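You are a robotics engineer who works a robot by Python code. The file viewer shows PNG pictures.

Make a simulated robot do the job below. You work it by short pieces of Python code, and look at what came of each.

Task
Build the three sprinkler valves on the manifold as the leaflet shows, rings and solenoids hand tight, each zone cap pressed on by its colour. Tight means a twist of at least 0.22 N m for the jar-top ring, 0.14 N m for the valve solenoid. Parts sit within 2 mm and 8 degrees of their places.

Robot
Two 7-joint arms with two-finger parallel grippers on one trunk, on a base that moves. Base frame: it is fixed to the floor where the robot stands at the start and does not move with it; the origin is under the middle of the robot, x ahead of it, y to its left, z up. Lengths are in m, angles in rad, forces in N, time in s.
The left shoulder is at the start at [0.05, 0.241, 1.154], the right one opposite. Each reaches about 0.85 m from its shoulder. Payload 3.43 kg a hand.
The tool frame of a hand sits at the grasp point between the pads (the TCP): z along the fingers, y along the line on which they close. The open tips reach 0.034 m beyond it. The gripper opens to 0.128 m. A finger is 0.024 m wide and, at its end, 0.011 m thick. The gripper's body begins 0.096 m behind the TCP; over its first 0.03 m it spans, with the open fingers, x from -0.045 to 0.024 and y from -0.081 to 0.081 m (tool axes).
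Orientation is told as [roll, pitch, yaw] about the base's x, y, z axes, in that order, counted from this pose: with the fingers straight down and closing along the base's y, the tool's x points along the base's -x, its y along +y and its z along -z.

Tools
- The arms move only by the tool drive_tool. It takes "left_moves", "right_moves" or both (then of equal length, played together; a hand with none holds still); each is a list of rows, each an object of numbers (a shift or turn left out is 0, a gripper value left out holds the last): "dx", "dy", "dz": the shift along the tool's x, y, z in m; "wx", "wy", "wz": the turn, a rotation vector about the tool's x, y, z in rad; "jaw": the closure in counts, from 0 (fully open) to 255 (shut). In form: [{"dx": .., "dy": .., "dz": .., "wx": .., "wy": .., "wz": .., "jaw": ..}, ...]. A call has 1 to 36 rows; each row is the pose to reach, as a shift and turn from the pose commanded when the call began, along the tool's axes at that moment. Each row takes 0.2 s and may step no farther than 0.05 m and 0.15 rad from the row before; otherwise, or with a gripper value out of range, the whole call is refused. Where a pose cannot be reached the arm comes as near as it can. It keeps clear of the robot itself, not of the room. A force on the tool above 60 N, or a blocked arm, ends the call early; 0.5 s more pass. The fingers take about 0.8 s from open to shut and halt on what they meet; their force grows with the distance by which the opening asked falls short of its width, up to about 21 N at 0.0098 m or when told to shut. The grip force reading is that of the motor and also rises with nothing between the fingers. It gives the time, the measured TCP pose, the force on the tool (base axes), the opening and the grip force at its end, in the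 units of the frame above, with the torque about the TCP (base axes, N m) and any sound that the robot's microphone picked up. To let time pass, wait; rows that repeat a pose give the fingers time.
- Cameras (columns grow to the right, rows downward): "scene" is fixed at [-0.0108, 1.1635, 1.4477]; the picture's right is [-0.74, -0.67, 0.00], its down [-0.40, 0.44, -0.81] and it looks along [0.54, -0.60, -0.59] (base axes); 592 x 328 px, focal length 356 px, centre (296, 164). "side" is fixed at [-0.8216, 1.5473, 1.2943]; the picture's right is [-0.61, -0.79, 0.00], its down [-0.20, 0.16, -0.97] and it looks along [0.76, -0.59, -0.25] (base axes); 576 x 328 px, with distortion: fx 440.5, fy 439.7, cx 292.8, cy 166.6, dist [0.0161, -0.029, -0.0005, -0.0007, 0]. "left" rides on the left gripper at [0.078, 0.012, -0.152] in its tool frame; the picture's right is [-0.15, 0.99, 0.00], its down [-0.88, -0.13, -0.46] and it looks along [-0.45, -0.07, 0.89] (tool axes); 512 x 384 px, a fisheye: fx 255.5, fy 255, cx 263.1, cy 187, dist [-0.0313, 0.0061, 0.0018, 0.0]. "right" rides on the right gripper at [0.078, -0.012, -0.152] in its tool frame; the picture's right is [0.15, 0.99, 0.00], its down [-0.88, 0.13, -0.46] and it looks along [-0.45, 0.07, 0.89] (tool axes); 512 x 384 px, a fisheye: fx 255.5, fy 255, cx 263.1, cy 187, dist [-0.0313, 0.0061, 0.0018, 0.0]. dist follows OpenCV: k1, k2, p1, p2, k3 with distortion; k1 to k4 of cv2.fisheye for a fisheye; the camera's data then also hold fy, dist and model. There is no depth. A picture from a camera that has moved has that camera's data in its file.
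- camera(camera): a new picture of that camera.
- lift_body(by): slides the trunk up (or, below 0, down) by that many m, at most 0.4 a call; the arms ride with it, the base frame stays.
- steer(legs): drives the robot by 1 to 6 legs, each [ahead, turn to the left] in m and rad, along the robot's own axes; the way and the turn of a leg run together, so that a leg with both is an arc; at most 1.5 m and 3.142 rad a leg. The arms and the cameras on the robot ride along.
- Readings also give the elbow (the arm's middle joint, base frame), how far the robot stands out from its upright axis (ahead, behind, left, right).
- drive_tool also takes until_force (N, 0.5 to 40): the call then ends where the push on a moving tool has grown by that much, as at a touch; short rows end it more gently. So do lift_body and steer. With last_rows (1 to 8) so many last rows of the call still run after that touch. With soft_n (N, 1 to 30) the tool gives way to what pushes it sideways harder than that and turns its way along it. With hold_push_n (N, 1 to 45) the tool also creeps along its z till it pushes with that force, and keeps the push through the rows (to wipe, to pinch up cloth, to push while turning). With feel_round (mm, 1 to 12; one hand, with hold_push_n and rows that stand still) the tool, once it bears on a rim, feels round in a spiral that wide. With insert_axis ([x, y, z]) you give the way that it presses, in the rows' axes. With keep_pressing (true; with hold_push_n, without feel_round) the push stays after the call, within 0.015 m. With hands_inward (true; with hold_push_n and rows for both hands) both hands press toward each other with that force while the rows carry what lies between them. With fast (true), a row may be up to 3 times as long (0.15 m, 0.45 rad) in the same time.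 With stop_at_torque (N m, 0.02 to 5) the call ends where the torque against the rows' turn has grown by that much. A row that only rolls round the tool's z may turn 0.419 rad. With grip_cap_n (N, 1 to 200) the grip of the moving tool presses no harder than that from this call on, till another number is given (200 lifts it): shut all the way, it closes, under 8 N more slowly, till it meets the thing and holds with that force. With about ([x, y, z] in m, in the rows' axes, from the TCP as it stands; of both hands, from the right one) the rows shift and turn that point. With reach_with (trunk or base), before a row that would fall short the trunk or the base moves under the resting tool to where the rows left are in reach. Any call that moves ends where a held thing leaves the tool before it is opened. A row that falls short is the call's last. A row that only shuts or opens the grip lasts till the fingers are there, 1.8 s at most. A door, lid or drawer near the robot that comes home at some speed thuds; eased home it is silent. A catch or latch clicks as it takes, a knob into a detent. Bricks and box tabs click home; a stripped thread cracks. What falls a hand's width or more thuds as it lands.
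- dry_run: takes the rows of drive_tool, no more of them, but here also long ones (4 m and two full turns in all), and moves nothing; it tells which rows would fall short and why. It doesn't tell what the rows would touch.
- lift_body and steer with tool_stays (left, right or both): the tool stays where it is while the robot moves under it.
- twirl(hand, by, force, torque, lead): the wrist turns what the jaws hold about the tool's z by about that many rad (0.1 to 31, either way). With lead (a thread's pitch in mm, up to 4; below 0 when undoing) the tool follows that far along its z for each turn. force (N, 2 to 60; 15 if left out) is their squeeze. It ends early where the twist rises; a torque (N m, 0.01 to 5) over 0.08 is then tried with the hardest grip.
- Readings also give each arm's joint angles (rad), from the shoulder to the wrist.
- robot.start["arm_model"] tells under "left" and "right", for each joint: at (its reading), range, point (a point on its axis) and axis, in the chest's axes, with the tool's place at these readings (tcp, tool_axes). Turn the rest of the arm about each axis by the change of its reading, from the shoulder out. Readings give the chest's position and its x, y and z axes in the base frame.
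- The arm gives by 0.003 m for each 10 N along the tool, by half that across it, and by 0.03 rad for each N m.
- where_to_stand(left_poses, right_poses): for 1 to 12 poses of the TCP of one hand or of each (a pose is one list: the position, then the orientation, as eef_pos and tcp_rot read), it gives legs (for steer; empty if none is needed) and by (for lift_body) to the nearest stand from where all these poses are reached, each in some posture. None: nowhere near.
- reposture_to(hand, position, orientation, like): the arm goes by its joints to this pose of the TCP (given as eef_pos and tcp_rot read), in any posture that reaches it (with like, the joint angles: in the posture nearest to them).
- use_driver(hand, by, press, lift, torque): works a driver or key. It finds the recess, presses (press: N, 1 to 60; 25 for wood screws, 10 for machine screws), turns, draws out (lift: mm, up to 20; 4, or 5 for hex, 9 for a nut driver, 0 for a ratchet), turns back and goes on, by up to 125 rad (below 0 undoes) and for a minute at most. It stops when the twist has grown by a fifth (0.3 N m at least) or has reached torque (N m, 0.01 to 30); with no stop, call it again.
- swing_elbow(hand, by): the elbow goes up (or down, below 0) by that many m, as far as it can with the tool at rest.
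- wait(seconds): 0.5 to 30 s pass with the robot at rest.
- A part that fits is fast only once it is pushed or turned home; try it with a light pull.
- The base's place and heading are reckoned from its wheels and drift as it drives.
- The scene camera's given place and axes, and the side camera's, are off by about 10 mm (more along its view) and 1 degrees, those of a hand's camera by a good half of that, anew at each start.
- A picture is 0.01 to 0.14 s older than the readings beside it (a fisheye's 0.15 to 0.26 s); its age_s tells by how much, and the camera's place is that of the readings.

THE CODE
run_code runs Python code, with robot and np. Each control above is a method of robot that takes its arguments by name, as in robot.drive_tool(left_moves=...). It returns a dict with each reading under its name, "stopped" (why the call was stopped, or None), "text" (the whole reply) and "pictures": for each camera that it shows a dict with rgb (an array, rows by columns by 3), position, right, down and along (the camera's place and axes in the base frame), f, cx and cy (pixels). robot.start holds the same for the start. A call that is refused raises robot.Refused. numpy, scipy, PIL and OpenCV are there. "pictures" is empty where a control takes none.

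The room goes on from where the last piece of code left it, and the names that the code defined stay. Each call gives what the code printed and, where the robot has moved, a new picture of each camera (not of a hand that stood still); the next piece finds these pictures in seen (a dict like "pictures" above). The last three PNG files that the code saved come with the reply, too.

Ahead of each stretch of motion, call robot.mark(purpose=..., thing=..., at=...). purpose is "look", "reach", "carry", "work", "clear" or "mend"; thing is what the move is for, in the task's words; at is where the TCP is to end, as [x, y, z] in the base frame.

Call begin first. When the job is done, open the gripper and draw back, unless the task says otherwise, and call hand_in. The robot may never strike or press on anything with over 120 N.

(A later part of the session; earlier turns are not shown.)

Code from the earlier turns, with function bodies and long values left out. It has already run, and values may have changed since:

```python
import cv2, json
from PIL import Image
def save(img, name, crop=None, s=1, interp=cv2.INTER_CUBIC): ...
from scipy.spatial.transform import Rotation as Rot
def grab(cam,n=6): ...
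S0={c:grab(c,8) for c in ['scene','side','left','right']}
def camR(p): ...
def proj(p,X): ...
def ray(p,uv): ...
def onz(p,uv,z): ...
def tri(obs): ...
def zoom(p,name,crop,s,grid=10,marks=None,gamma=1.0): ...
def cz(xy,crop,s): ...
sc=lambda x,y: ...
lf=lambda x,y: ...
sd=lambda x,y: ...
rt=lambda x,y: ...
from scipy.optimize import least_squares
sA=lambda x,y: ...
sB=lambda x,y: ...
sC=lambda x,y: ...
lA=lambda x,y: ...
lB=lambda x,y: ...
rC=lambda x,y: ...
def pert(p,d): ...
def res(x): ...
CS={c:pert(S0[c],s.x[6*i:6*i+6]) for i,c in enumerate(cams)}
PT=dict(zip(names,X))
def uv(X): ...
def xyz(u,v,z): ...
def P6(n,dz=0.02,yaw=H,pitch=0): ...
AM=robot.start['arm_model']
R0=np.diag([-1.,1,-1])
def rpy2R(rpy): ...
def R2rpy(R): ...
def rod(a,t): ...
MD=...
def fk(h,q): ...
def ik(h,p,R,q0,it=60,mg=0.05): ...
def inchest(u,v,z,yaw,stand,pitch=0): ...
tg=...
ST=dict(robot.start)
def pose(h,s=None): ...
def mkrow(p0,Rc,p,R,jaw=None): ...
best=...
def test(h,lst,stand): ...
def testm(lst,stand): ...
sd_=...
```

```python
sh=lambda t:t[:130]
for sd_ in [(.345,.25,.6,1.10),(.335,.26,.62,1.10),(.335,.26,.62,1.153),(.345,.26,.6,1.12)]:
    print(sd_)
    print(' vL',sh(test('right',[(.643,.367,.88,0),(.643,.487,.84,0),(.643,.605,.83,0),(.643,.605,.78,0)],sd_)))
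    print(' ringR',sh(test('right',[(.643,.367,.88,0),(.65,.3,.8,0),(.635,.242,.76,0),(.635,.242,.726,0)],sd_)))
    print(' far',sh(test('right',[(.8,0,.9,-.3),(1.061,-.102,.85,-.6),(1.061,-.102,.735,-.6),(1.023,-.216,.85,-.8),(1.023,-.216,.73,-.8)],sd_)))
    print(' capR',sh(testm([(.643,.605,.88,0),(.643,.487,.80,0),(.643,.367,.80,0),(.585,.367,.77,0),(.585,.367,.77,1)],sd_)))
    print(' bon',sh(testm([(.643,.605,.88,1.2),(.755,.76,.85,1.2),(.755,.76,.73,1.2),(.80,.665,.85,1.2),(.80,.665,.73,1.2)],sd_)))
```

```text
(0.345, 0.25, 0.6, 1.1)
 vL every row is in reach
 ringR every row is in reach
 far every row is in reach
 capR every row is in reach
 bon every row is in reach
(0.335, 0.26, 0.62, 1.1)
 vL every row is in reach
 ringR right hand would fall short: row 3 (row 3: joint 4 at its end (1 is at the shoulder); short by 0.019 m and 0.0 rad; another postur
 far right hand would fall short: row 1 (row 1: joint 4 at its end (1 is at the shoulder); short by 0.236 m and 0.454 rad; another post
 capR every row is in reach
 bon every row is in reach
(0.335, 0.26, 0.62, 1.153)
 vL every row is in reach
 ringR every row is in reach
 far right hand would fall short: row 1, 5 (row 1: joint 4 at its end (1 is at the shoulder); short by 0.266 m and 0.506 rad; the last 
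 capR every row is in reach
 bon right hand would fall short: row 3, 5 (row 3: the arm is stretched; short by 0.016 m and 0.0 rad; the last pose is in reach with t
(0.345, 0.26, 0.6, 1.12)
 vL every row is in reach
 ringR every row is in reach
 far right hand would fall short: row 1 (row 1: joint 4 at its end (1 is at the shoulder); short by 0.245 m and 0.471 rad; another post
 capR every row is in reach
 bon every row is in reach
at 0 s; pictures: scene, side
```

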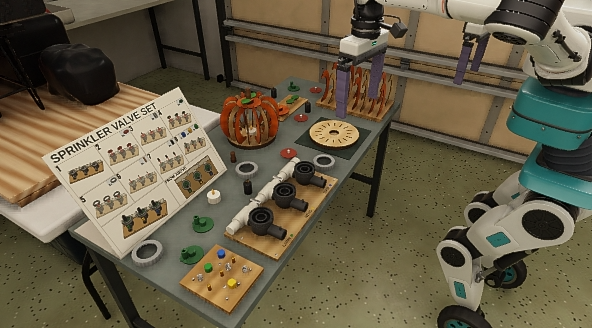

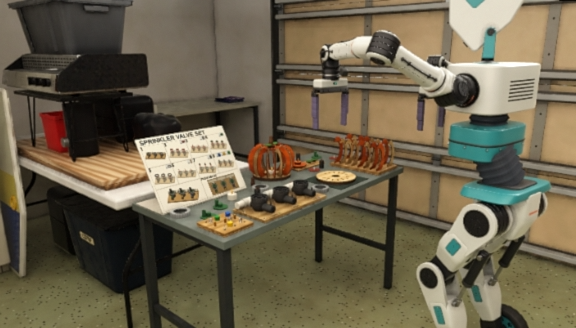

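```python
LOG=[]
def upd(r,show=True):
    for k,v in r.items():
        if k not in('pictures','text','stopped'): ST[k]=v
    LOG.append(r['text'])
    if show: print(r['text'])
    return r
robot.mark(purpose='reach',thing='stand at the table before the manifold',at=[0.51,0.52,0.95])
r=upd(robot.steer(legs=[[0,0.860],[0.426,-0.054]]))
print(r['pictures'].keys())
r=upd(robot.lift_body(by=-0.05))
```

```text
t: 4.9
left_eef_pos: [0.2378, 0.9205, 1.0443]
left_tcp_rot: [0.001, 0.0, 0.803]
left_force: [-0.3, -0.4, -0.3]
left_torque: [-0.01, 0.0, -0.01]
left_finger_gap: 0.1278
left_grasp_force: 0.1
left_joint angles: [-0.283, 2.073, 0.286, 1.689, 2.046, -1.485, 0.243]
left_elbow: [-0.0064, 0.7452, 1.2957]
right_eef_pos: [0.5073, 0.5157, 0.9985]
right_tcp_rot: [0.001, 0.001, 0.8]
right_force: [-0.6, -0.1, -1.0]
right_torque: [0.01, -0.01, 0.0]
right_finger_gap: 0.1279
right_grasp_force: 0.0
right_joint angles: [1.602, 0.276, -1.319, 2.061, -1.419, 1.785, -1.337]
right_elbow: [0.7511, 0.3499, 1.169]
trunk travel left (down, up): [-0.325, 0.076]
robot x, y, heading: [0.2864, 0.3102, 0.797]
stands out: [0.451, 0.28, 0.578, 0.368]
chest position: [0.2841, 0.3093, 1.1532]
chest axes: [[0.6954, 0.7187, 0.0003], [-0.7187, 0.6954, 0.0], [-0.0002, -0.0003, 1.0]]
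dict_keys([])
t: 6.1
left_eef_pos: [0.2395, 0.92, 0.9945]
left_tcp_rot: [0.001, -0.002, 0.803]
left_force: [0.2, 0.2, 0.3]
left_torque: [-0.02, 0.01, 0.02]
left_finger_gap: 0.1278
left_grasp_force: 0.1
left_joint angles: [-0.284, 2.07, 0.288, 1.691, 2.04, -1.485, 0.244]
left_elbow: [-0.0034, 0.7453, 1.2459]
right_eef_pos: [0.5085, 0.5171, 0.9489]
right_tcp_rot: [0.001, 0.001, 0.8]
right_force: [0.4, 0.2, 0.0]
right_torque: [0.01, -0.01, -0.01]
right_finger_gap: 0.1279
right_grasp_force: 0.0
right_joint angles: [1.6, 0.276, -1.319, 2.063, -1.422, 1.785, -1.335]
right_elbow: [0.7491, 0.3492, 1.1169]
trunk travel left (down, up): [-0.275, 0.126]
robot x, y, heading: [0.2868, 0.3106, 0.797]
stands out: [0.452, 0.28, 0.578, 0.368]
chest position: [0.2828, 0.3103, 1.1048]
chest axes: [[0.6954, 0.7186, 0.0001], [-0.7186, 0.6954, 0.0001], [0.0, -0.0001, 1.0]]
at 6 s; pictures: scene, right, left, side
```

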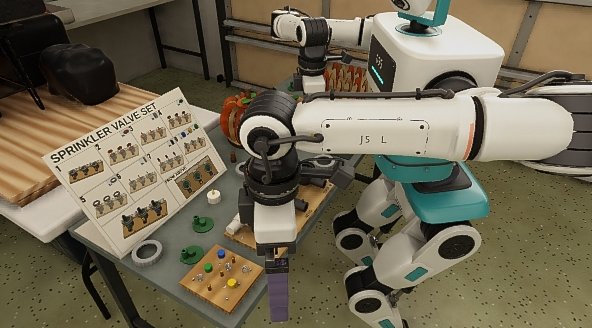

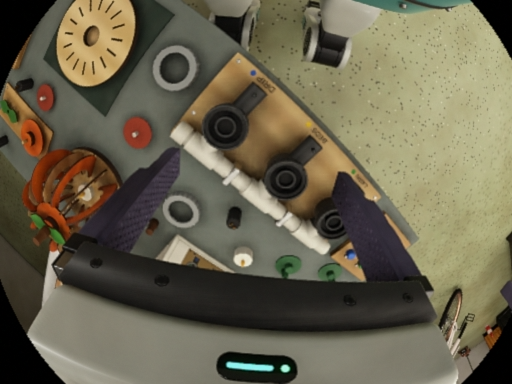

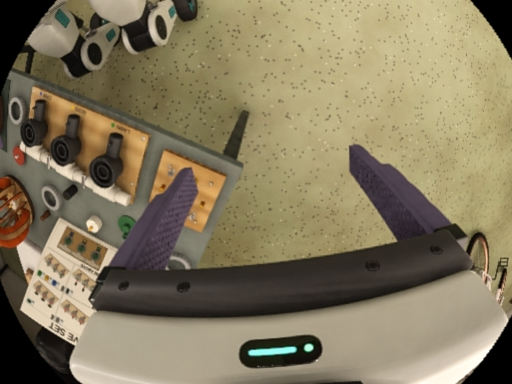

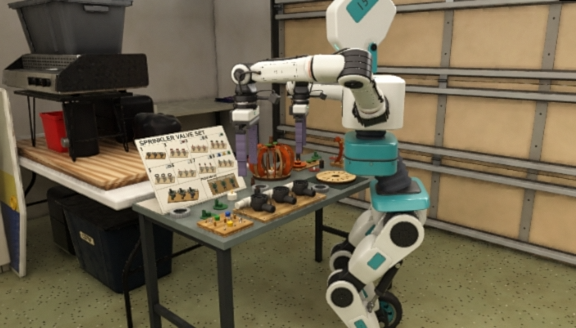

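```python
IM={}
def shot(cam,name,n=3):
    p=grab(cam,n); p['cam']=cam; p['name']=name
    if cam in('left','right'):
        p['tcp'],p['Rt']=pose(cam); p['gap']=ST[cam+'_finger_gap']
    IM[name]=p; return p
p=shot('right','r1',4); q=shot('left','l1',4)
for a in (p,q,):
    print(a['Rt'].T@(a['position']-a['tcp']), (a['Rt'].T@camR(a)).round(4).T)
for h in('left','right'):
    a=S0[h]; t,R=pose(h,robot.start); print(R.T@(a['position']-t),(R.T@camR(a)).round(4).T)
print(robot.camera(camera='right')['pictures']['right']['position'],seen['right']['position'],p['position'])
zoom(p,'a.png',(190,50,340,210),7,gamma=.7)
zoom(p,'b.png',(0,30,210,260),5,gamma=.8)
zoom(q,'c.png',(10,200,130,345),8)
```

```text
[ 0.0778 -0.0111 -0.1541] [[ 0.1477  0.989   0.0012]
 [-0.88    0.132  -0.4563]
 [-0.4514  0.0663  0.8898]]
[ 0.0765  0.0084 -0.1519] [[-0.1461  0.9893 -0.0003]
 [-0.8804 -0.1301 -0.4561]
 [-0.4512 -0.0663  0.8899]]
[ 0.0756  0.0103 -0.1514] [[-0.1473  0.9891  0.0012]
 [-0.8791 -0.1304 -0.4585]
 [-0.4534 -0.0686  0.8887]]
[ 0.076  -0.0107 -0.153 ] [[ 0.1456  0.9893 -0.0011]
 [-0.8811  0.1292 -0.455 ]
 [-0.45    0.0672  0.8905]]
[0.4625 0.4536 1.1031] [0.4625 0.4536 1.1031] [0.4625 0.4536 1.1031]
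at 6 s; pictures: a.png, b.png, c.png
```

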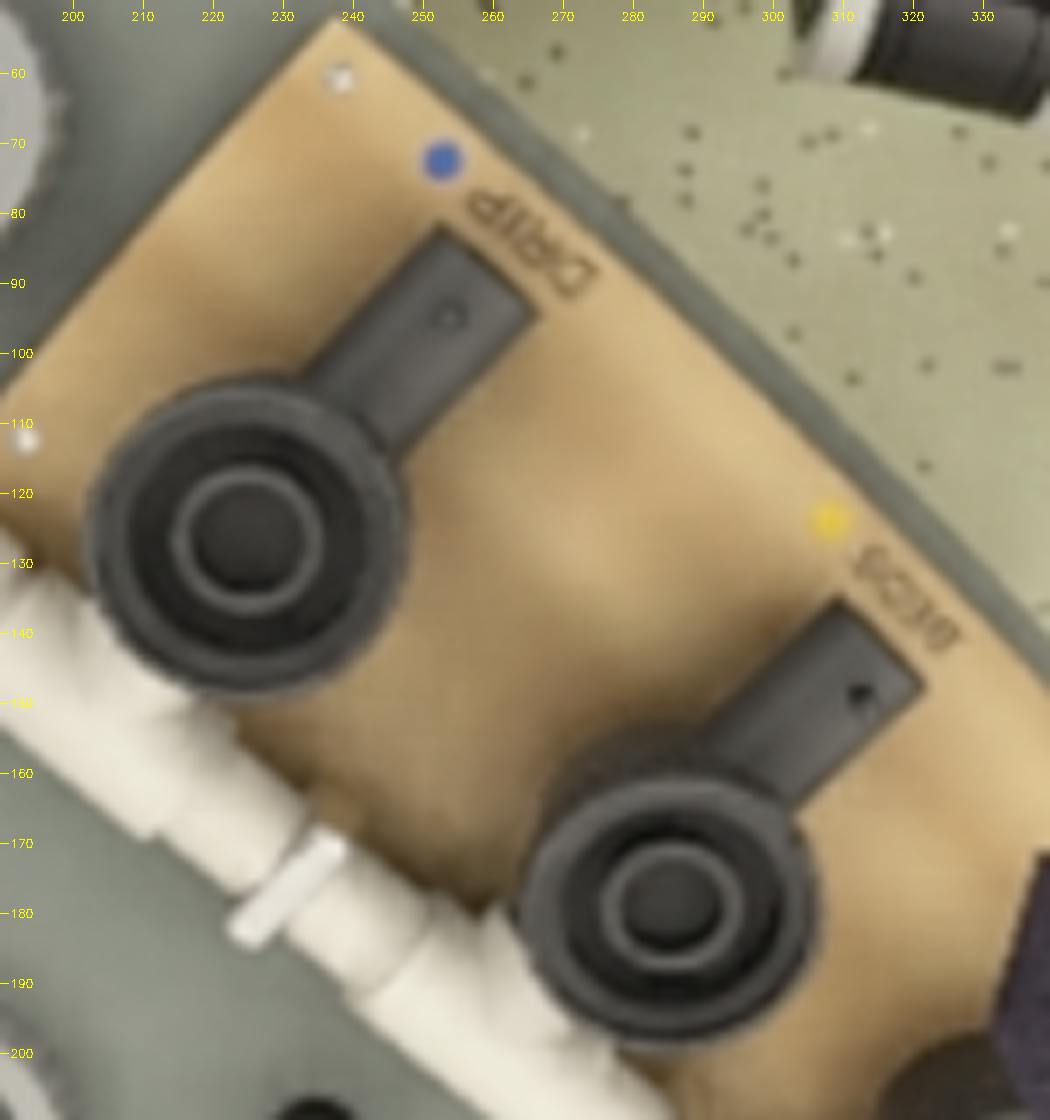

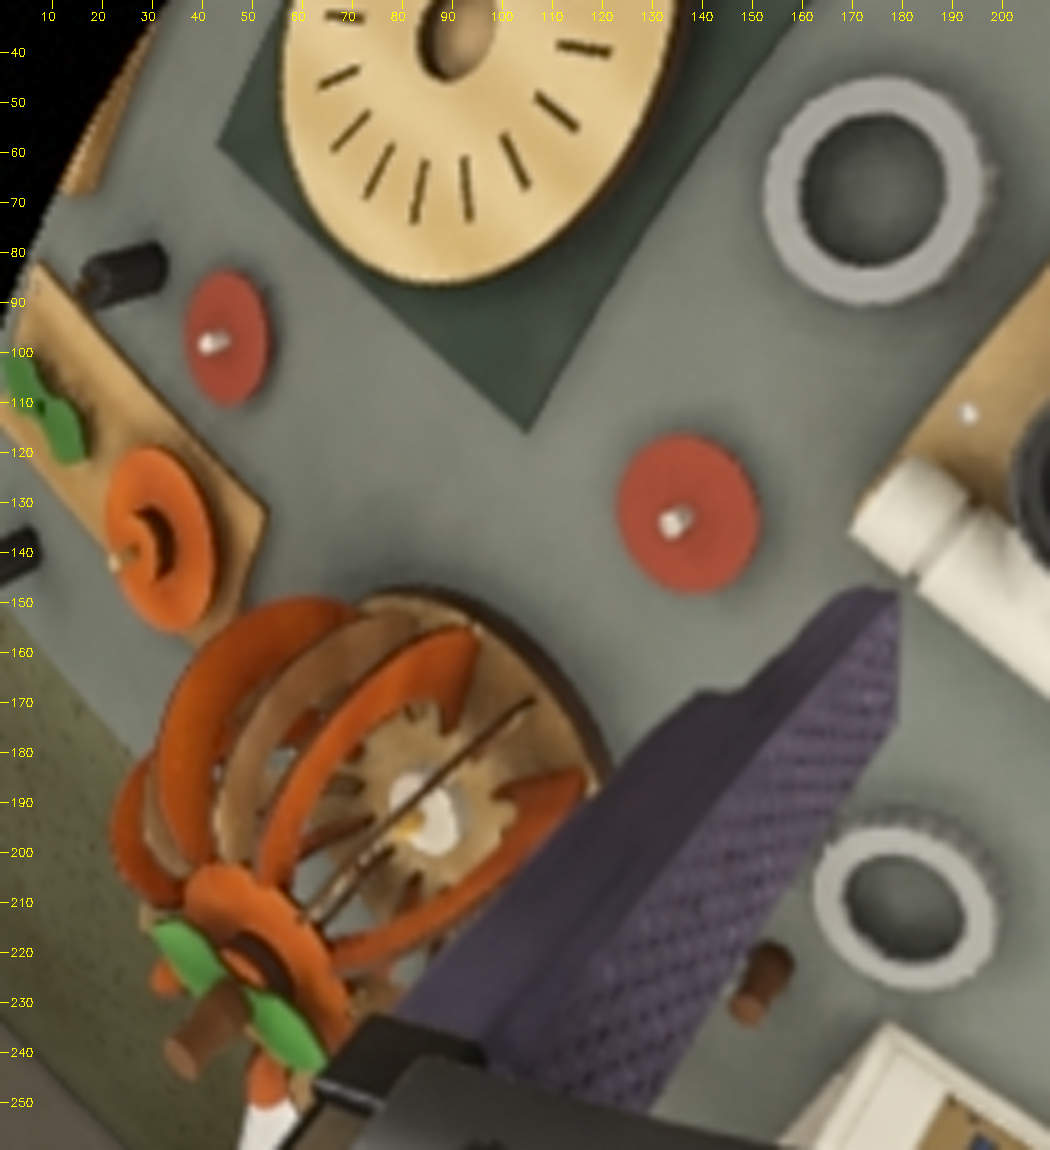

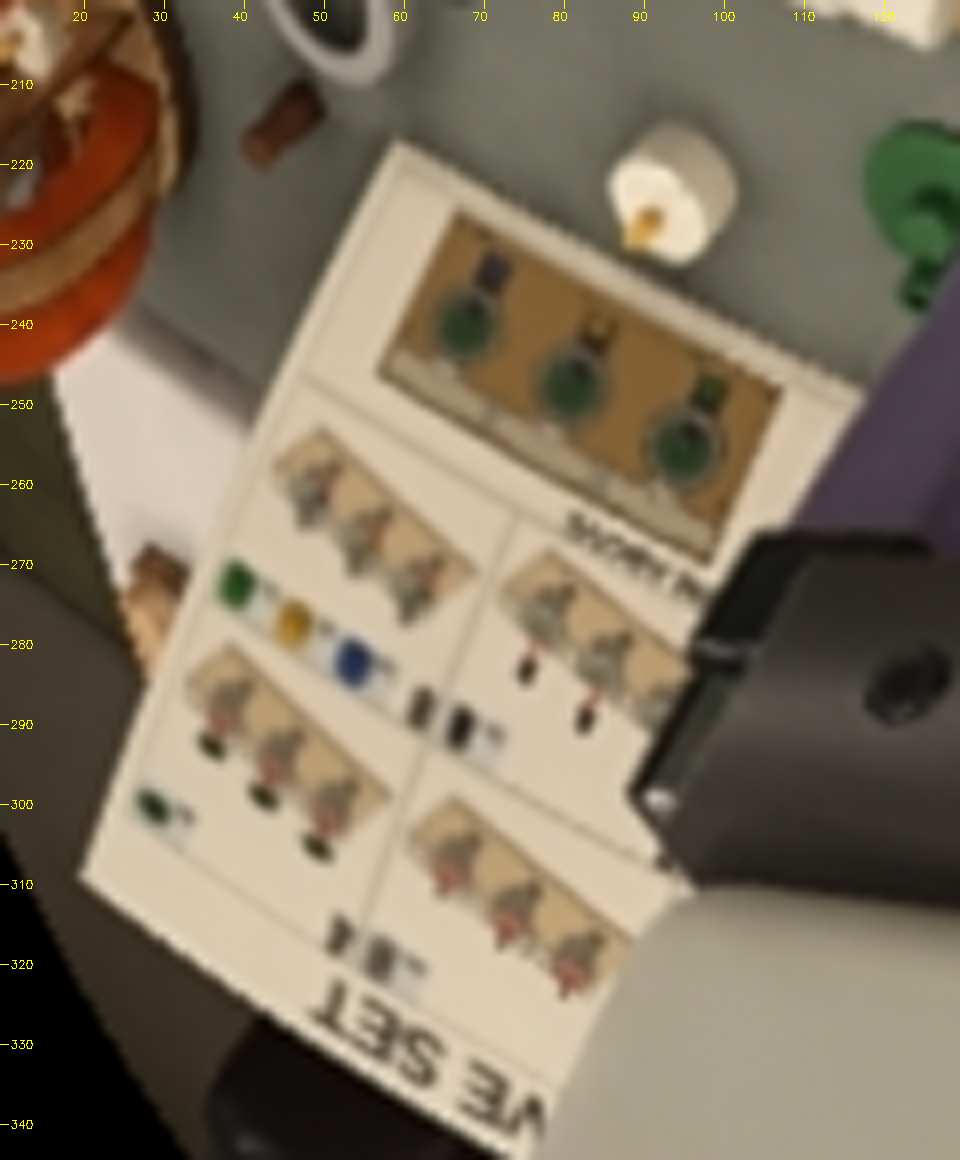

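```python
from scipy.ndimage import map_coordinates, gaussian_filter
from scipy.spatial import ConvexHull
# nominal hand-eye
def nomHE(h):
    s=1 if h=='left' else -1
    t=np.array([.078,.012*s,-.152]); a=-t/np.linalg.norm(t); r=np.cross([0,0,1.],a); r/=np.linalg.norm(r)
    if r[1]<0: r=-r
    d=np.cross(a,r); return t,np.stack([r,d,a],1)
HE={h:nomHE(h) for h in('left','right')}
print(HE)
def setcam(p,t,R):
    q=dict(p); q['position']=np.array(t); q['right'],q['down'],q['along']=R[:,0],R[:,1],R[:,2]; return q
def toolcam(p):  # camera in the tool frame
    return setcam(p,*HE[p['cam']])
def handmask(p,mg=3):
    q=toolcam(p); m=np.zeros((384,512),np.uint8); g=p['gap']/2
    for s in(1,-1):
        pts=[[x,s*(g+y),z] for x in(-.013,.013) for z,ys in[(.035,(-.001,.012)),(-.005,(-.001,.016)),(-.09,(-.001,.022))] for y in ys]
        cv2.fillConvexPoly(m,cv2.convexHull(np.round(proj(q,pts)).astype(np.int32)),1)
    poly=[(0,400),(20,330),(50,250),(75,230),(150,254),(260,272),(360,278),(435,274),(470,340),(512,400)] if p['cam']=='right' else [(30,400),(65,330),(95,264),(200,264),(300,255),(400,236),(462,220),(490,280),(512,310),(512,400)]
    cv2.fillPoly(m,[np.array(poly,np.int32)],1)
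    yy,xx=np.mgrid[:384,:512]; m[np.hypot(xx-263,yy-187)>266]=1
    return cv2.dilate(m,np.ones((2*mg+1,2*mg+1),np.uint8))
CH={'lum':lambda I:I@np.array([.3,.55,.15]),'red':lambda I:I[...,0]-I[...,1],'green':lambda I:I[...,1]-.5*(I[...,0]+I[...,2]),'blue':lambda I:I[...,2]-I[...,0],'yellow':lambda I:.5*(I[...,0]+I[...,1])-I[...,2],'gr':lambda I:I[...,1]-I[...,0]}
def chan(p,c):
    k='ch_'+c
    if k not in p: p[k]=gaussian_filter(CH[c](p['rgb'].astype(np.float32)),.5)
    return p[k]
def outline(p,c,z,r,h=0,step=1.5,ax=None):
    a=np.linspace(0,2*np.pi,240,endpoint=False); ring=np.stack([r*np.cos(a),r*np.sin(a),0*a],1)
    Rm=np.eye(3) if ax is None else ax
    P3=np.array([c[0],c[1],z])+ring@Rm.T
    if h: P3=np.vstack([P3,P3-h*Rm[:,2]])
    q=proj(p,P3); q=q[ConvexHull(q).vertices]; q=np.vstack([q,q[:1]])
    L=np.r_[0,np.cumsum(np.linalg.norm(np.diff(q,axis=0),axis=1))]; n=max(16,int(L[-1]/step)); s=np.linspace(0,L[-1],n,endpoint=False)
    o=np.stack([np.interp(s,L,q[:,0]),np.interp(s,L,q[:,1])],1); t=np.roll(o,-1,0)-np.roll(o,1,0); nn=np.stack([t[:,1],-t[:,0]],1); nn/=np.linalg.norm(nn,axis=1)[:,None]
    nn*=np.sign(((o-o.mean(0))*nn).sum(1))[:,None]; return o,nn
def findedges(p,o,nn,ch,pol,w,thr,mask=None):
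    I=chan(p,ch); s=np.arange(-w-1,w+1.01,.25); xy=o[:,None,:]+s[None,:,None]*nn[:,None,:]
    v=map_coordinates(I,[xy[...,1],xy[...,0]],order=3,mode='nearest')
    if pol==0:  g=np.zeros_like(v); g[:,4:-4]=v[:,4:-4]-.5*(v[:,8:]+v[:,:-8])      # bright ridge
    else: g=np.zeros_like(v); g[:,2:-2]=-pol*(v[:,4:]-v[:,:-4])                      # pol=+1: inside higher
    g[:,:3]=-1e9; g[:,-3:]=-1e9; k=np.clip(g.argmax(1),4,len(s)-5); i=np.arange(len(o))
    a,b,c=g[i,k-1],g[i,k],g[i,k+1]; ok=(b>thr)&(b>=a)&(b>=c); d=s[k]+.25*.5*(a-c)/np.minimum(a-2*b+c,-1e-9)
    e=o+d[:,None]*nn; ok&=(e[:,0]>2)&(e[:,0]<I.shape[1]-3)&(e[:,1]>2)&(e[:,1]<I.shape[0]-3)
    if mask is not None: ok&=mask[np.clip(np.round(e[:,1]).astype(int),0,I.shape[0]-1),np.clip(np.round(e[:,0]).astype(int),0,I.shape[1]-1)]==0
    return e[ok],nn[ok]
def sdist(pos,d,c,z,r,h=0):
    A=pos[:2]+d[:,:2]*((z-pos[2])/d[:,2])[:,None]-c[:2]
    if h:
        B=d[:,:2]*(-h/d[:,2])[:,None]; t=np.clip(-(A*B).sum(1)/np.maximum((B*B).sum(1),1e-14),0,1); A=A+t[:,None]*B
    return np.linalg.norm(A,axis=1)-r
def fitcirc(p,c,z,r,ch='lum',pol=1,h=0,ws=(5,2.5,1.5),thr=4,free='xyr',mask='auto',keep=None):
    x=np.array([c[0],c[1],z,r],float); idx=[i for i,k in enumerate('xyzr') if k in free]
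    if isinstance(mask,str): mask=handmask(p) if p.get('model')=='fisheye' else None
    for w in ws:
        o,nn=outline(p,x[:2],x[2],x[3],h); e,nn=findedges(p,o,nn,ch,pol,w,thr,mask)
        if keep is not None and len(e): k=keep(e,nn); e,nn=e[k],nn[k]
        if len(e)<6: return x,e,9
        d=ray(p,e); sc_=np.abs(sdist(p['position'],ray(p,e+.5*nn),x[:2],x[2],x[3],h)-sdist(p['position'],ray(p,e-.5*nn),x[:2],x[2],x[3],h))
        def f(y):
            xx=x.copy(); xx[idx]=y; return sdist(p['position'],d,xx[:2],xx[2],xx[3],h)/sc_
        s=least_squares(f,x[idx],loss='cauchy',f_scale=max(.25,w/6),x_scale=1e-3); x[idx]=s.x
    rr=f(s.x); return x,e[np.abs(rr)<.7],float(1.48*np.median(np.abs(rr)))
p=IM['r1']; mk=[]
for n,px,z,r,ch,pol,h in [('vRseat',(224.4,126),.7536,.0125,'lum',0,0),('vRin',(224.4,126),.7536,.0235,'lum',-1,0),('vRout',(224.4,126),.7536,.031,'lum',-1,0),('vMseat',(285.2,178.4),.7536,.0125,'lum',0,0),('vMin',(285.2,178.4),.7536,.0235,'lum',-1,0),('dia1',(137,132),.693,.025,'red',1,.003),('dia2',(44.5,97),.693,.025,'red',1,.003),('ringRin',(174,67),.707,.023,'lum',-1,0),('ringRout',(174,67),.707,.035,'lum',1,0),('ringMin',(180.5,211),.707,.023,'lum',-1,0),('dotB',(252.7,72),.704,.004,'blue',1,0),('dotY',(308,123.5),.704,.004,'yellow',1,0)]:
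    x,e,rms=fitcirc(p,onz(p,px,z),z,r,ch,pol,h,ws=(2.5,1.5),thr=2); mk.append(e); print(n,uv(x[:3]),round(x[3],4),len(e),round(rms,2))
im=p['rgb'].copy(); im[handmask(p)>0]//=2
zoom(im,'a.png',(0,0,512,384),2,50,marks=np.vstack(mk))
im=q['rgb'].copy() if 0 else IM['l1']['rgb'].copy(); im[handmask(IM['l1'])>0]//=2
zoom(im,'b.png',(0,0,512,384),2,50)
```

```text
{'left': (array([ 0.078,  0.012, -0.152]), array([[-0.1521, -0.8772, -0.4554],
       [ 0.9884, -0.135 , -0.0701],
       [-0.    , -0.4608,  0.8875]])), 'right': (array([ 0.078, -0.012, -0.152]), array([[ 0.1521, -0.8772, -0.4554],
       [ 0.9884,  0.135 ,  0.0701],
       [-0.    , -0.4608,  0.8875]]))}
vRseat [0.644  0.3648 0.7536] 0.0135 39 0.17
vRin [0.6444 0.3649 0.7536] 0.0246 70 0.12
vRout [0.6427 0.3647 0.7536] 0.0334 70 0.48
vMseat [0.6454 0.4852 0.7536] 0.0136 35 0.2
vMin [0.6457 0.4855 0.7536] 0.0246 64 0.13
dia1 [0.7741 0.2469 0.693 ] 0.0295 62 0.15
dia2 [0.8572 0.0005 0.693 ] 0.0292 45 0.15
ringRin [0.635  0.2396 0.707 ] 0.0256 63 0.12
ringRout [0.6351 0.2394 0.707 ] 0.0373 92 0.16
ringMin [0.8422 0.4036 0.707 ] 0.025 41 0.14
dotB [0.5629 0.3423 0.704 ] 0.0039 16 0.03
dotY [0.564  0.4627 0.704 ] 0.0041 16 0.06
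at 6 s; pictures: a.png, b.png
```

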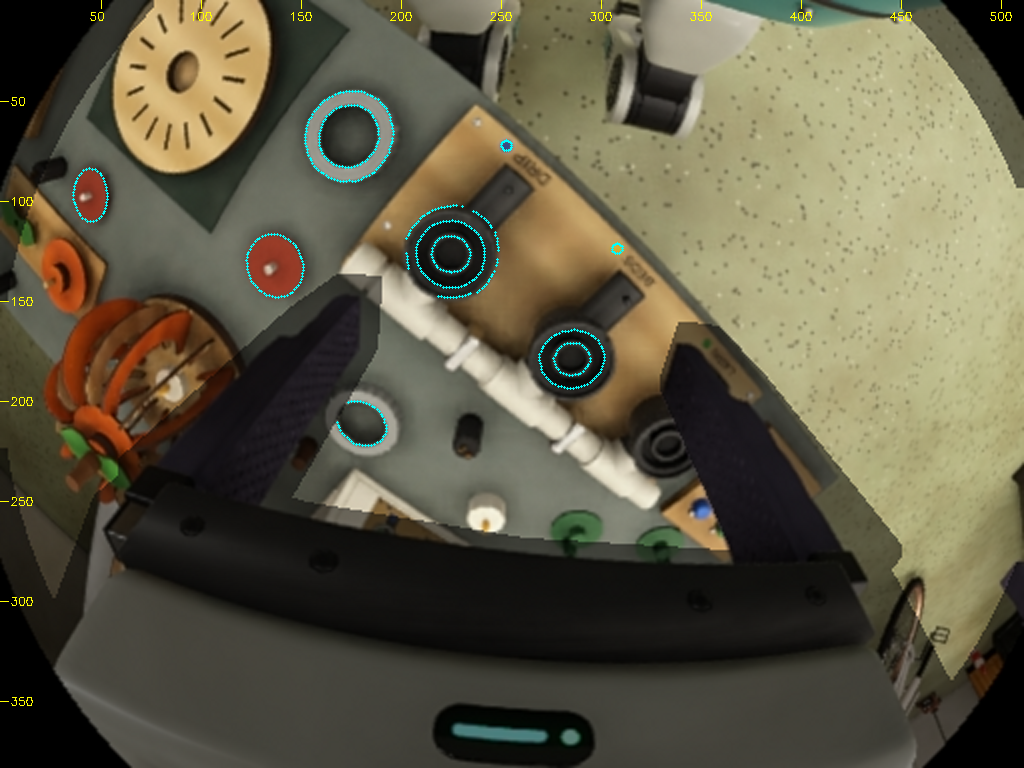

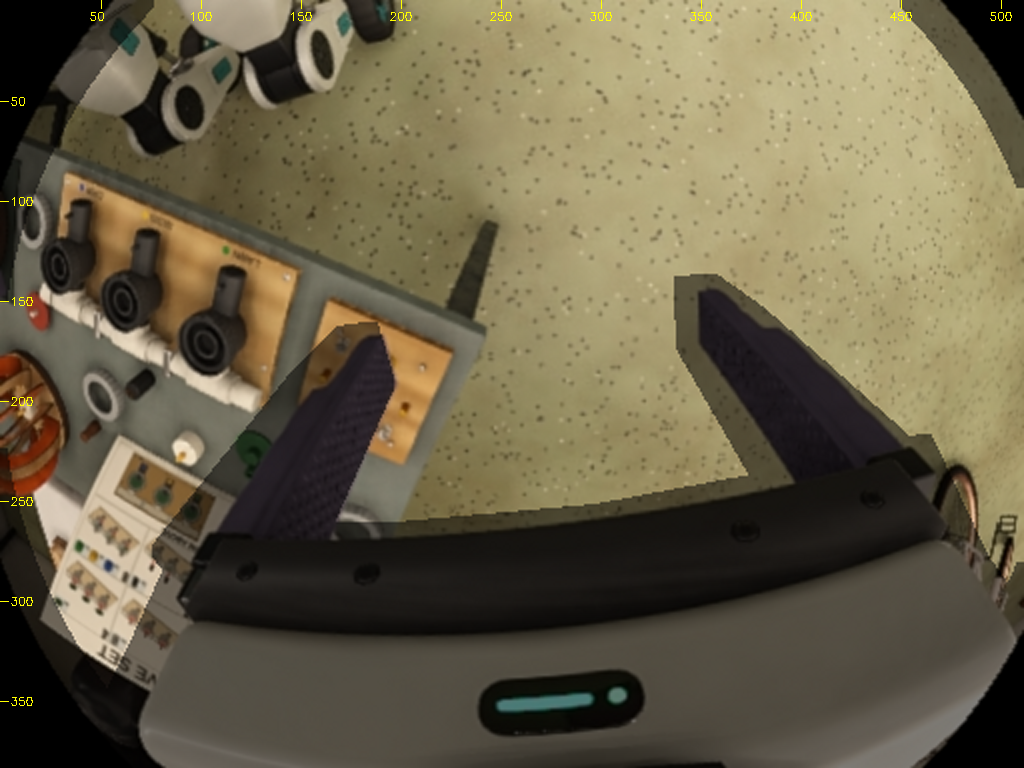

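```python
a=zoom(IM['r1'],None,(130,135,200,205),8,gamma=.7); b=zoom(S0['right'],None,(320,160,390,230),8,gamma=.7)
a=zoom(S0['right'],None,(130,135,200,205),8,gamma=.7)
c=zoom(S0['left'],None,(140,155,210,225),8,gamma=.7); d=zoom(IM['l1'],None,(335,135,405,205),8,gamma=.7)
Image.fromarray(np.vstack([np.hstack([a,b]),np.hstack([c,d])])).save('a.png')
for h,n in(('right','r1'),('left','l1')):
    q=toolcam(IM[n]); print(h,proj(q,[[x,y,.034] for y in(-.064,.064) for x in(.012,-.012)]).round(1).tolist())
```

```text
right [[184.9, 142.7], [184.0, 170.3], [342.9, 165.5], [335.2, 191.1]]
left [[183.3, 165.5], [191.0, 191.1], [341.3, 142.7], [342.2, 170.3]]
at 6 s; pictures: a.png
```

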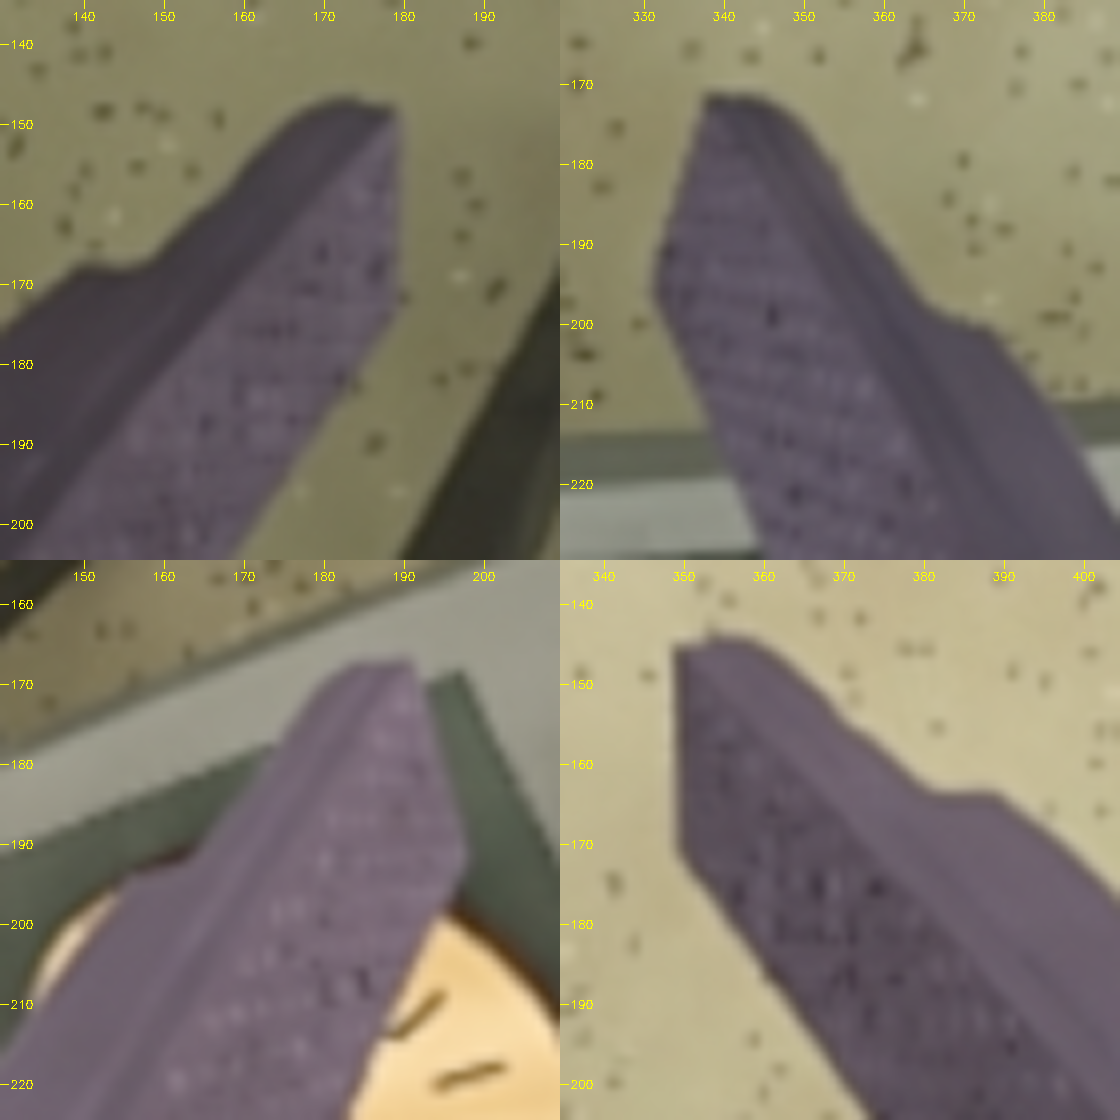

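```python
PAR={};PRI={}
def par(n,v,sig=None):
    if n not in PAR or True: PAR[n]=float(v)
    PRI[n]=(float(v),sig if sig else 0.05)
NOM={h:nomHE(h) for h in('left','right')}
for h in NOM:
    for i in range(6): par(f'he.{h}.{i}',0,.004 if i<3 else .012)
for i in range(3): par(f'ep0.{i}',0,.01)
par('pad.w',.0113,.001); par('pad.z',.034,.0004); par('pad.x',0,.0003); par('pad.g',0,.0003)
def rv(w):
    t=np.linalg.norm(w); return np.eye(3) if t<1e-12 else rod(np.asarray(w)/t,t)
def he_of(h,v): return NOM[h][0]+v[:3],rv(v[3:6])@NOM[h][1]
def impose(p,hv,iv,ev):
    t,R=he_of(p['cam'],hv); T=p['tcp0']+iv[:3]; Rt=rv(iv[3:6])@p['Rt0']
    if ev is not None:
        E=rv([0,0,ev[2]]); c0=np.array([.55,.5,0]); T=c0+E@(T-c0)+[ev[0],ev[1],0]; Rt=E@Rt
    return T+Rt@t,Rt@R,T,Rt
def imkeys(p): return [f"he.{p['cam']}.{i}" for i in range(6)]+[f"im.{p['name']}.{i}" for i in range(6)]+([f"ep{p['ep']}.{i}" for i in range(3)] if p['ep']!=1 else [])
MG={'right':[],'left':[]}
def addim(p,ep=1,sp=.0007,sr=.001):
    p.setdefault('raw',(p['position'].copy(),camR(p))); p['ep']=ep; h=p['cam']; cp,cR=p['raw']
    if not p.get('mg'): MG[h].append((p['Rt'].T@(cp-p['tcp']),p['Rt'].T@cR)); p['mg']=1
    t=np.mean([m[0] for m in MG[h]],0); R=Rot.from_matrix([m[1] for m in MG[h]]).mean().as_matrix()
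    Rt=Rot.from_matrix([cR@R.T,p['Rt']]).mean().as_matrix(); p['Rt0']=Rt; p['tcp0']=.5*(p['tcp']+cp-Rt@t)
    for i in range(6): par(f"im.{p['name']}.{i}",0,sp if i<3 else sr)
    refresh(p)
def refresh(p):
    v=np.array([PAR[k] for k in imkeys(p)]); t,R,T,Rt=impose(p,v[:6],v[6:12],v[12:] if len(v)>12 else None)
    p['position']=t; p['right'],p['down'],p['along']=R[:,0],R[:,1],R[:,2]; p['T']=T; p['RT']=Rt
CIR={}; OBS={}; FIN=[]
TYP={'seat':dict(ch='lum',pol=0,h=0,thr=2),'vin':dict(ch='lum',pol=-1,h=0,thr=2.5),'dia':dict(ch='red',pol=1,h=.002,thr=8),'rin':dict(ch='lum',pol=-1,h=0,thr=10),'rout':dict(ch='lum',pol=1,h=0,thr=8),
 'dotB':dict(ch='blue',pol=1,h=0,thr=8),'dotY':dict(ch='yellow',pol=1,h=0,thr=5),'dotG':dict(ch='gr',pol=1,h=0,thr=6),'bon':dict(ch='green',pol=1,h=.003,thr=4),'hole':dict(ch='lum',pol=-1,h=0,thr=8)}
def addtype(t,z,r,zname=None,**kw):
    if kw: TYP[t]=kw
    TYP[t]['z']=zname or t+'.z'
    if TYP[t]['z'] not in PAR: par(TYP[t]['z'],z)
    par(t+'.r',r); par(t+'.b',0,.25)
def addcirc(obj,t,xy=None):
    if xy is not None: par(obj+'.x',xy[0]); par(obj+'.y',xy[1])
    CIR[(obj,t)]=[obj+'.x',obj+'.y',TYP[t]['z'],t+'.r',t+'.b']
def cval(c): return np.array([PAR[k] for k in CIR[c]])
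def camrays(p,e):
    return ray(dict(p,right=np.array([1.,0,0]),down=np.array([0,1.,0]),along=np.array([0,0,1.])),e)
def observe(p,cs,ws=(3,1.5),minfrac=.3,maxrms=.35,maxshift=.006,verbose=False,keep=None,mask=None):
    m=handmask(p) if mask is None else mask; out=[]
    for c in cs:
        T=TYP[c[1]]; v=cval(c); OBS.pop((p['name'],c),None)
        cc=camR(p).T@(np.r_[v[:3]]-p['position'])
        if cc[2]<.3*np.linalg.norm(cc): continue
        x,e,rms=fitcirc(p,v[:2],v[2],v[3],T['ch'],T['pol'],T['h'],ws=ws,thr=T['thr'],free='xy',mask=m,keep=keep)
        if len(e)>=6: x,e,rms=fitcirc(p,x[:2],v[2],v[3],T['ch'],T['pol'],T['h'],ws=(1.5,1.2),thr=T['thr'],free='xyr',mask=m,keep=keep)
        N=len(outline(p,v[:2],v[2],v[3],T['h'])[0]); ok=len(e)>=max(8,minfrac*N) and rms<maxrms and np.linalg.norm(x[:2]-v[:2])<maxshift and abs(x[3]-v[3])<.002
        if verbose and len(e): print('  ',p['name'],c,'ok' if ok else 'no',len(e),N,'rms %.2f'%rms,'shift',((x[:2]-v[:2])*1e3).round(1),'r %.1f'%(x[3]*1e3))
        if not ok: continue
        ctr=proj(p,np.r_[x[:3]])[0]; o,nn=outline(p,x[:2],x[2],x[3],T['h']); nn=nn[np.linalg.norm(e[:,None]-o[None],axis=2).argmin(1)]
        sc_=np.abs(sdist(p['position'],ray(p,e+.5*nn),x[:2],x[2],x[3],T['h'])-sdist(p['position'],ray(p,e-.5*nn),x[:2],x[2],x[3],T['h']))
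        OBS[(p['name'],c)]=dict(d=camrays(p,e),sc=sc_,e=e,sig=.17*np.sqrt(max(1,len(e)/10))); out.append(c)
    return out
def blocks(names=None):
    B=[]
    for (n,c),o in OBS.items():
        if names is not None and n not in names: continue
        p=IM[n]; ik_=imkeys(p); L=len(ik_)
        def f(v,p=p,o=o,L=L,h=TYP[c[1]]['h']):
            t,R,_,_=impose(p,v[:6],v[6:12],v[12:15] if L>12 else None); w=v[L:]
            return (sdist(t,o['d']@R.T,w[:2],w[2],w[3],h)/o['sc']-w[4])/o['sig']
        B.append((ik_+CIR[c],f,.3/o['sig'],(n,c)))
    for (n,X,px) in PTS:
        if names is not None and n not in names: continue
        p=IM[n]; ik_=imkeys(p); L=len(ik_)
        def f(v,p=p,px=px,L=L):
            t,R,_,_=impose(p,v[:6],v[6:12],v[12:15] if L>12 else None); return (proj(setcam(p,t,R),v[L:])[0]-px[:2])/px[2]
        B.append((ik_+X,f,2,(n,X[0])))
    for (h,gap,sx,sy,px) in (FIN if names is None else []):
        def f(v,h=h,gap=gap,sx=sx,sy=sy,px=px):
            return (proj(setcam(S0[h],*he_of(h,v[:6])),[v[8]+sx*v[6],sy*(gap/2+v[9]),v[7]])[0]-px)/.4
        B.append(([f'he.{h}.{i}' for i in range(6)]+['pad.w','pad.z','pad.x','pad.g'],f,3,('fin',h)))
    return B
PTS=[]; COV={}
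def solve(names=None,free=None,it=4,report=False):
    B=blocks(names); ks=sorted({k for b in B for k in b[0] if free is None or free(k)}); ix={k:i for i,k in enumerate(ks)}
    for _ in range(it):
        A=np.diag([1/PRI[k][1]**2 for k in ks]); g=np.array([(PAR[k]-PRI[k][0])/PRI[k][1]**2 for k in ks]); rep=[]
        for keys,f,c,tag in B:
            v=np.array([PAR[k] for k in keys]); r0=f(v); js=[j for j,k in enumerate(keys) if k in ix]; J=np.zeros((len(r0),len(js)))
            for a,j in enumerate(js):
                v2=v.copy(); v2[j]+=1e-6; J[:,a]=(f(v2)-r0)/1e-6
            w=1/(1+(r0/c)**2) if _>0 else np.minimum(1,3*c/np.abs(r0+1e-12)); I=[ix[keys[j]] for j in js]
            np.add.at(A,np.ix_(I,I),(J*w[:,None]).T@J); np.add.at(g,I,J.T@(w*r0)); rep.append((tag,np.sqrt(np.mean(r0**2))*(OBS[tag]['sig'] if tag in OBS else 1)))
        dx=-np.linalg.solve(A,g)
        for k,d in zip(ks,dx): PAR[k]+=d
    sdv=np.sqrt(np.diag(np.linalg.inv(A))); COV.update(zip(ks,sdv))
    for h in NOM: HE[h]=he_of(h,np.array([PAR[f'he.{h}.{i}'] for i in range(6)]))
    for p in IM.values():
        if 'tcp0' in p: refresh(p)
    if report: print([(t,round(v,2)) for t,v in sorted(rep,key=lambda a:-a[1])[:report]])
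def showpar(pre):
    print('; '.join(f"{k}={PAR[k]*1e3:.1f}±{COV.get(k,9)*1e3:.1f}" for k in PAR if any(k.startswith(a) for a in pre) and not k.endswith('.b')))
def objuv(o): return uv([PAR[o+'.x'],PAR[o+'.y'],0])[:2]
for h,n in(('right','r0'),('left','l0')):
    p=dict(S0[h]); p['cam']=h; p['name']=n; p['tcp'],p['Rt']=pose(h,robot.start); p['gap']=.1278; IM[n]=p; addim(p,0)
addim(IM['r1']); addim(IM['l1'])
FIN+= [('right',.1279,1,-1,np.array([179.2,147.4])),('right',.1279,-1,-1,np.array([179.6,172.7])),('right',.1279,1,1,np.array([337.8,171.1])),('right',.1279,-1,1,np.array([330.9,196.4])),
 ('left',.1278,1,-1,np.array([191.2,166.8])),('left',.1278,-1,-1,np.array([198.1,192.1])),('left',.1278,1,1,np.array([348.7,145.6])),('left',.1278,-1,1,np.array([349.3,171.4]))]
addtype('seat',.7536,.0135); addtype('vin',.7536,.0246); addtype('dia',.693,.029); addtype('rin',.707,.0253,'ring.z'); addtype('rout',.707,.0373,'ring.z')
for d in('dotB','dotY','dotG'): addtype(d,.704,.004,'board.z'); addcirc(d,d,PT[d])
for v_ in('vR','vM','vL'): addcirc(v_,'seat',PT[v_]); addcirc(v_,'vin')
for r_ in('ringR','ringM','ringL'): addcirc(r_,'rin',PT[r_]); addcirc(r_,'rout')
for d in('dia1','dia2','dia3'): addcirc(d,'dia',PT[d])
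# first: the given picture poses (good to a pixel or two) to pick the edges
for n,src in(('r0',CS['right']),('l0',CS['left']),('r1',None),('l1',None)):
    p=IM[n]; t,R=(src['position'],camR(src)) if src else p['raw']; p.update(setcam(p,t,R))
    observe(p,list(CIR),ws=(3,2),maxshift=.012,verbose=True)
```

```text
r0 ('dotB', 'dotB') ok 16 16 rms 0.26 shift [ 0.3 -0.6] r 5.3
   r0 ('dotY', 'dotY') no 14 16 rms 0.21 shift [-3.5 -0.4] r 9.0
   r0 ('dotG', 'dotG') no 7 16 rms 0.05 shift [-1.3 -6.2] r 2.7
   r0 ('vR', 'seat') ok 12 16 rms 0.07 shift [-1.3  0.2] r 12.5
   r0 ('vR', 'vin') no 15 29 rms 0.20 shift [ 5.1 15.7] r 24.2
   r0 ('vM', 'seat') ok 14 16 rms 0.27 shift [-0.2 -3.3] r 13.8
   r0 ('vM', 'vin') no 20 26 rms 0.36 shift [ 8.7 11.9] r 27.4
   r0 ('vL', 'seat') ok 15 16 rms 0.12 shift [-0.1 -2.8] r 13.4
   r0 ('vL', 'vin') no 18 23 rms 0.15 shift [ 8.3 15. ] r 26.4
   r0 ('ringL', 'rin') no 16 18 rms 0.17 shift [3.  1.3] r 22.2
   r0 ('ringL', 'rout') no 20 26 rms 0.29 shift [6.3 0.6] r 41.6
   l0 ('dotB', 'dotB') ok 16 16 rms 0.03 shift [-0.1 -0.2] r 4.0
   l0 ('dotY', 'dotY') ok 16 16 rms 0.09 shift [-0.2 -0.1] r 4.2
   l0 ('dotG', 'dotG') ok 16 16 rms 0.10 shift [-0.4 -0.2] r 4.0
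   l0 ('vR', 'seat') ok 27 27 rms 0.16 shift [-0.9  0.2] r 13.4
   l0 ('vR', 'vin') ok 45 50 rms 0.17 shift [-0.7  0.1] r 24.3
   l0 ('vL', 'seat') ok 24 24 rms 0.13 shift [ 0.3 -0. ] r 13.5
   l0 ('vL', 'vin') ok 43 44 rms 0.17 shift [0.5 0.4] r 23.9
   l0 ('ringR', 'rin') ok 45 45 rms 0.13 shift [ 1.1 -0.2] r 25.2
   l0 ('ringR', 'rout') ok 67 67 rms 0.16 shift [ 1.3 -0.4] r 37.0
   l0 ('ringM', 'rin') ok 36 37 rms 0.13 shift [1.6 0.1] r 25.1
   l0 ('ringM', 'rout') ok 45 54 rms 0.14 shift [1.3 0.2] r 37.2
   l0 ('ringL', 'rin') ok 28 29 rms 0.05 shift [1.8 0.6] r 24.6
   l0 ('ringL', 'rout') ok 38 43 rms 0.12 shift [1.7 0.8] r 36.8
   l0 ('dia1', 'dia') ok 45 45 rms 0.10 shift [2. 2.] r 29.4
   r1 ('dotB', 'dotB') ok 16 16 rms 0.04 shift [-0.1 -1.2] r 3.9
   r1 ('dotY', 'dotY') ok 16 16 rms 0.07 shift [ 1.1 -0.1] r 4.1
   r1 ('vR', 'seat') ok 39 39 rms 0.17 shift [ 0.9 -1.6] r 13.5
   r1 ('vR', 'vin') ok 70 71 rms 0.12 shift [ 1.2 -1.5] r 24.6
   r1 ('vM', 'seat') ok 35 35 rms 0.20 shift [ 3.2 -1.4] r 13.6
   r1 ('vM', 'vin') ok 64 64 rms 0.13 shift [ 3.4 -0.9] r 24.6
   r1 ('vL', 'seat') ok 28 29 rms 0.11 shift [4.9 1.2] r 13.5
   r1 ('vL', 'vin') ok 36 53 rms 0.23 shift [5.3 1.6] r 23.9
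   r1 ('ringR', 'rin') ok 63 63 rms 0.13 shift [ 0.5 -2.8] r 25.6
   r1 ('ringR', 'rout') ok 92 93 rms 0.16 shift [ 0.6 -3. ] r 37.3
   r1 ('ringM', 'rin') ok 41 49 rms 0.14 shift [ 3.2 -3.5] r 25.0
   r1 ('ringM', 'rout') ok 51 72 rms 0.13 shift [ 3.8 -3.4] r 36.9
   r1 ('dia1', 'dia') ok 62 61 rms 0.11 shift [ 1.2 -1.7] r 29.6
   r1 ('dia2', 'dia') ok 45 45 rms 0.12 shift [ 1.7 -7.8] r 29.5
   l1 ('dotB', 'dotB') ok 16 16 rms 0.23 shift [-0.1  0.5] r 5.1
   l1 ('dotY', 'dotY') ok 16 16 rms 0.12 shift [ 0.7 -0. ] r 4.8
   l1 ('dotG', 'dotG') ok 16 16 rms 0.07 shift [ 1.4 -0.3] r 4.0
   l1 ('vR', 'seat') ok 18 18 rms 0.08 shift [-0.8 -0.2] r 13.1
   l1 ('vR', 'vin') ok 32 34 rms 0.16 shift [ 0.4 -1.3] r 23.3
   l1 ('vM', 'seat') ok 21 21 rms 0.06 shift [ 1.4 -1.8] r 13.3
   l1 ('vM', 'vin') ok 37 39 rms 0.15 shift [ 2.1 -2.3] r 23.7
   l1 ('vL', 'seat') ok 23 24 rms 0.07 shift [ 2.3 -0.9] r 13.4
   l1 ('vL', 'vin') ok 42 44 rms 0.15 shift [ 2.9 -1.3] r 23.9
   l1 ('ringR', 'rin') ok 18 30 rms 0.09 shift [ 1.4 -2. ] r 24.9
   l1 ('ringR', 'rout') ok 27 44 rms 0.15 shift [ 1.2 -2. ] r 37.1
   l1 ('ringM', 'rin') ok 28 29 rms 0.09 shift [ 4.1 -3.7] r 24.9
   l1 ('ringM', 'rout') ok 42 43 rms 0.08 shift [ 4.2 -3.5] r 37.3
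   l1 ('ringL', 'rin') no 6 34 rms 0.01 shift [-0.8 -8.3] r 14.9
   l1 ('ringL', 'rout') no 12 51 rms 0.17 shift [ 0.2 -2.1] r 29.8
   l1 ('dia1', 'dia') ok 31 32 rms 0.19 shift [ 5.8 -6. ] r 28.6
at 6 s; pictures: none, as the robot has not moved
```

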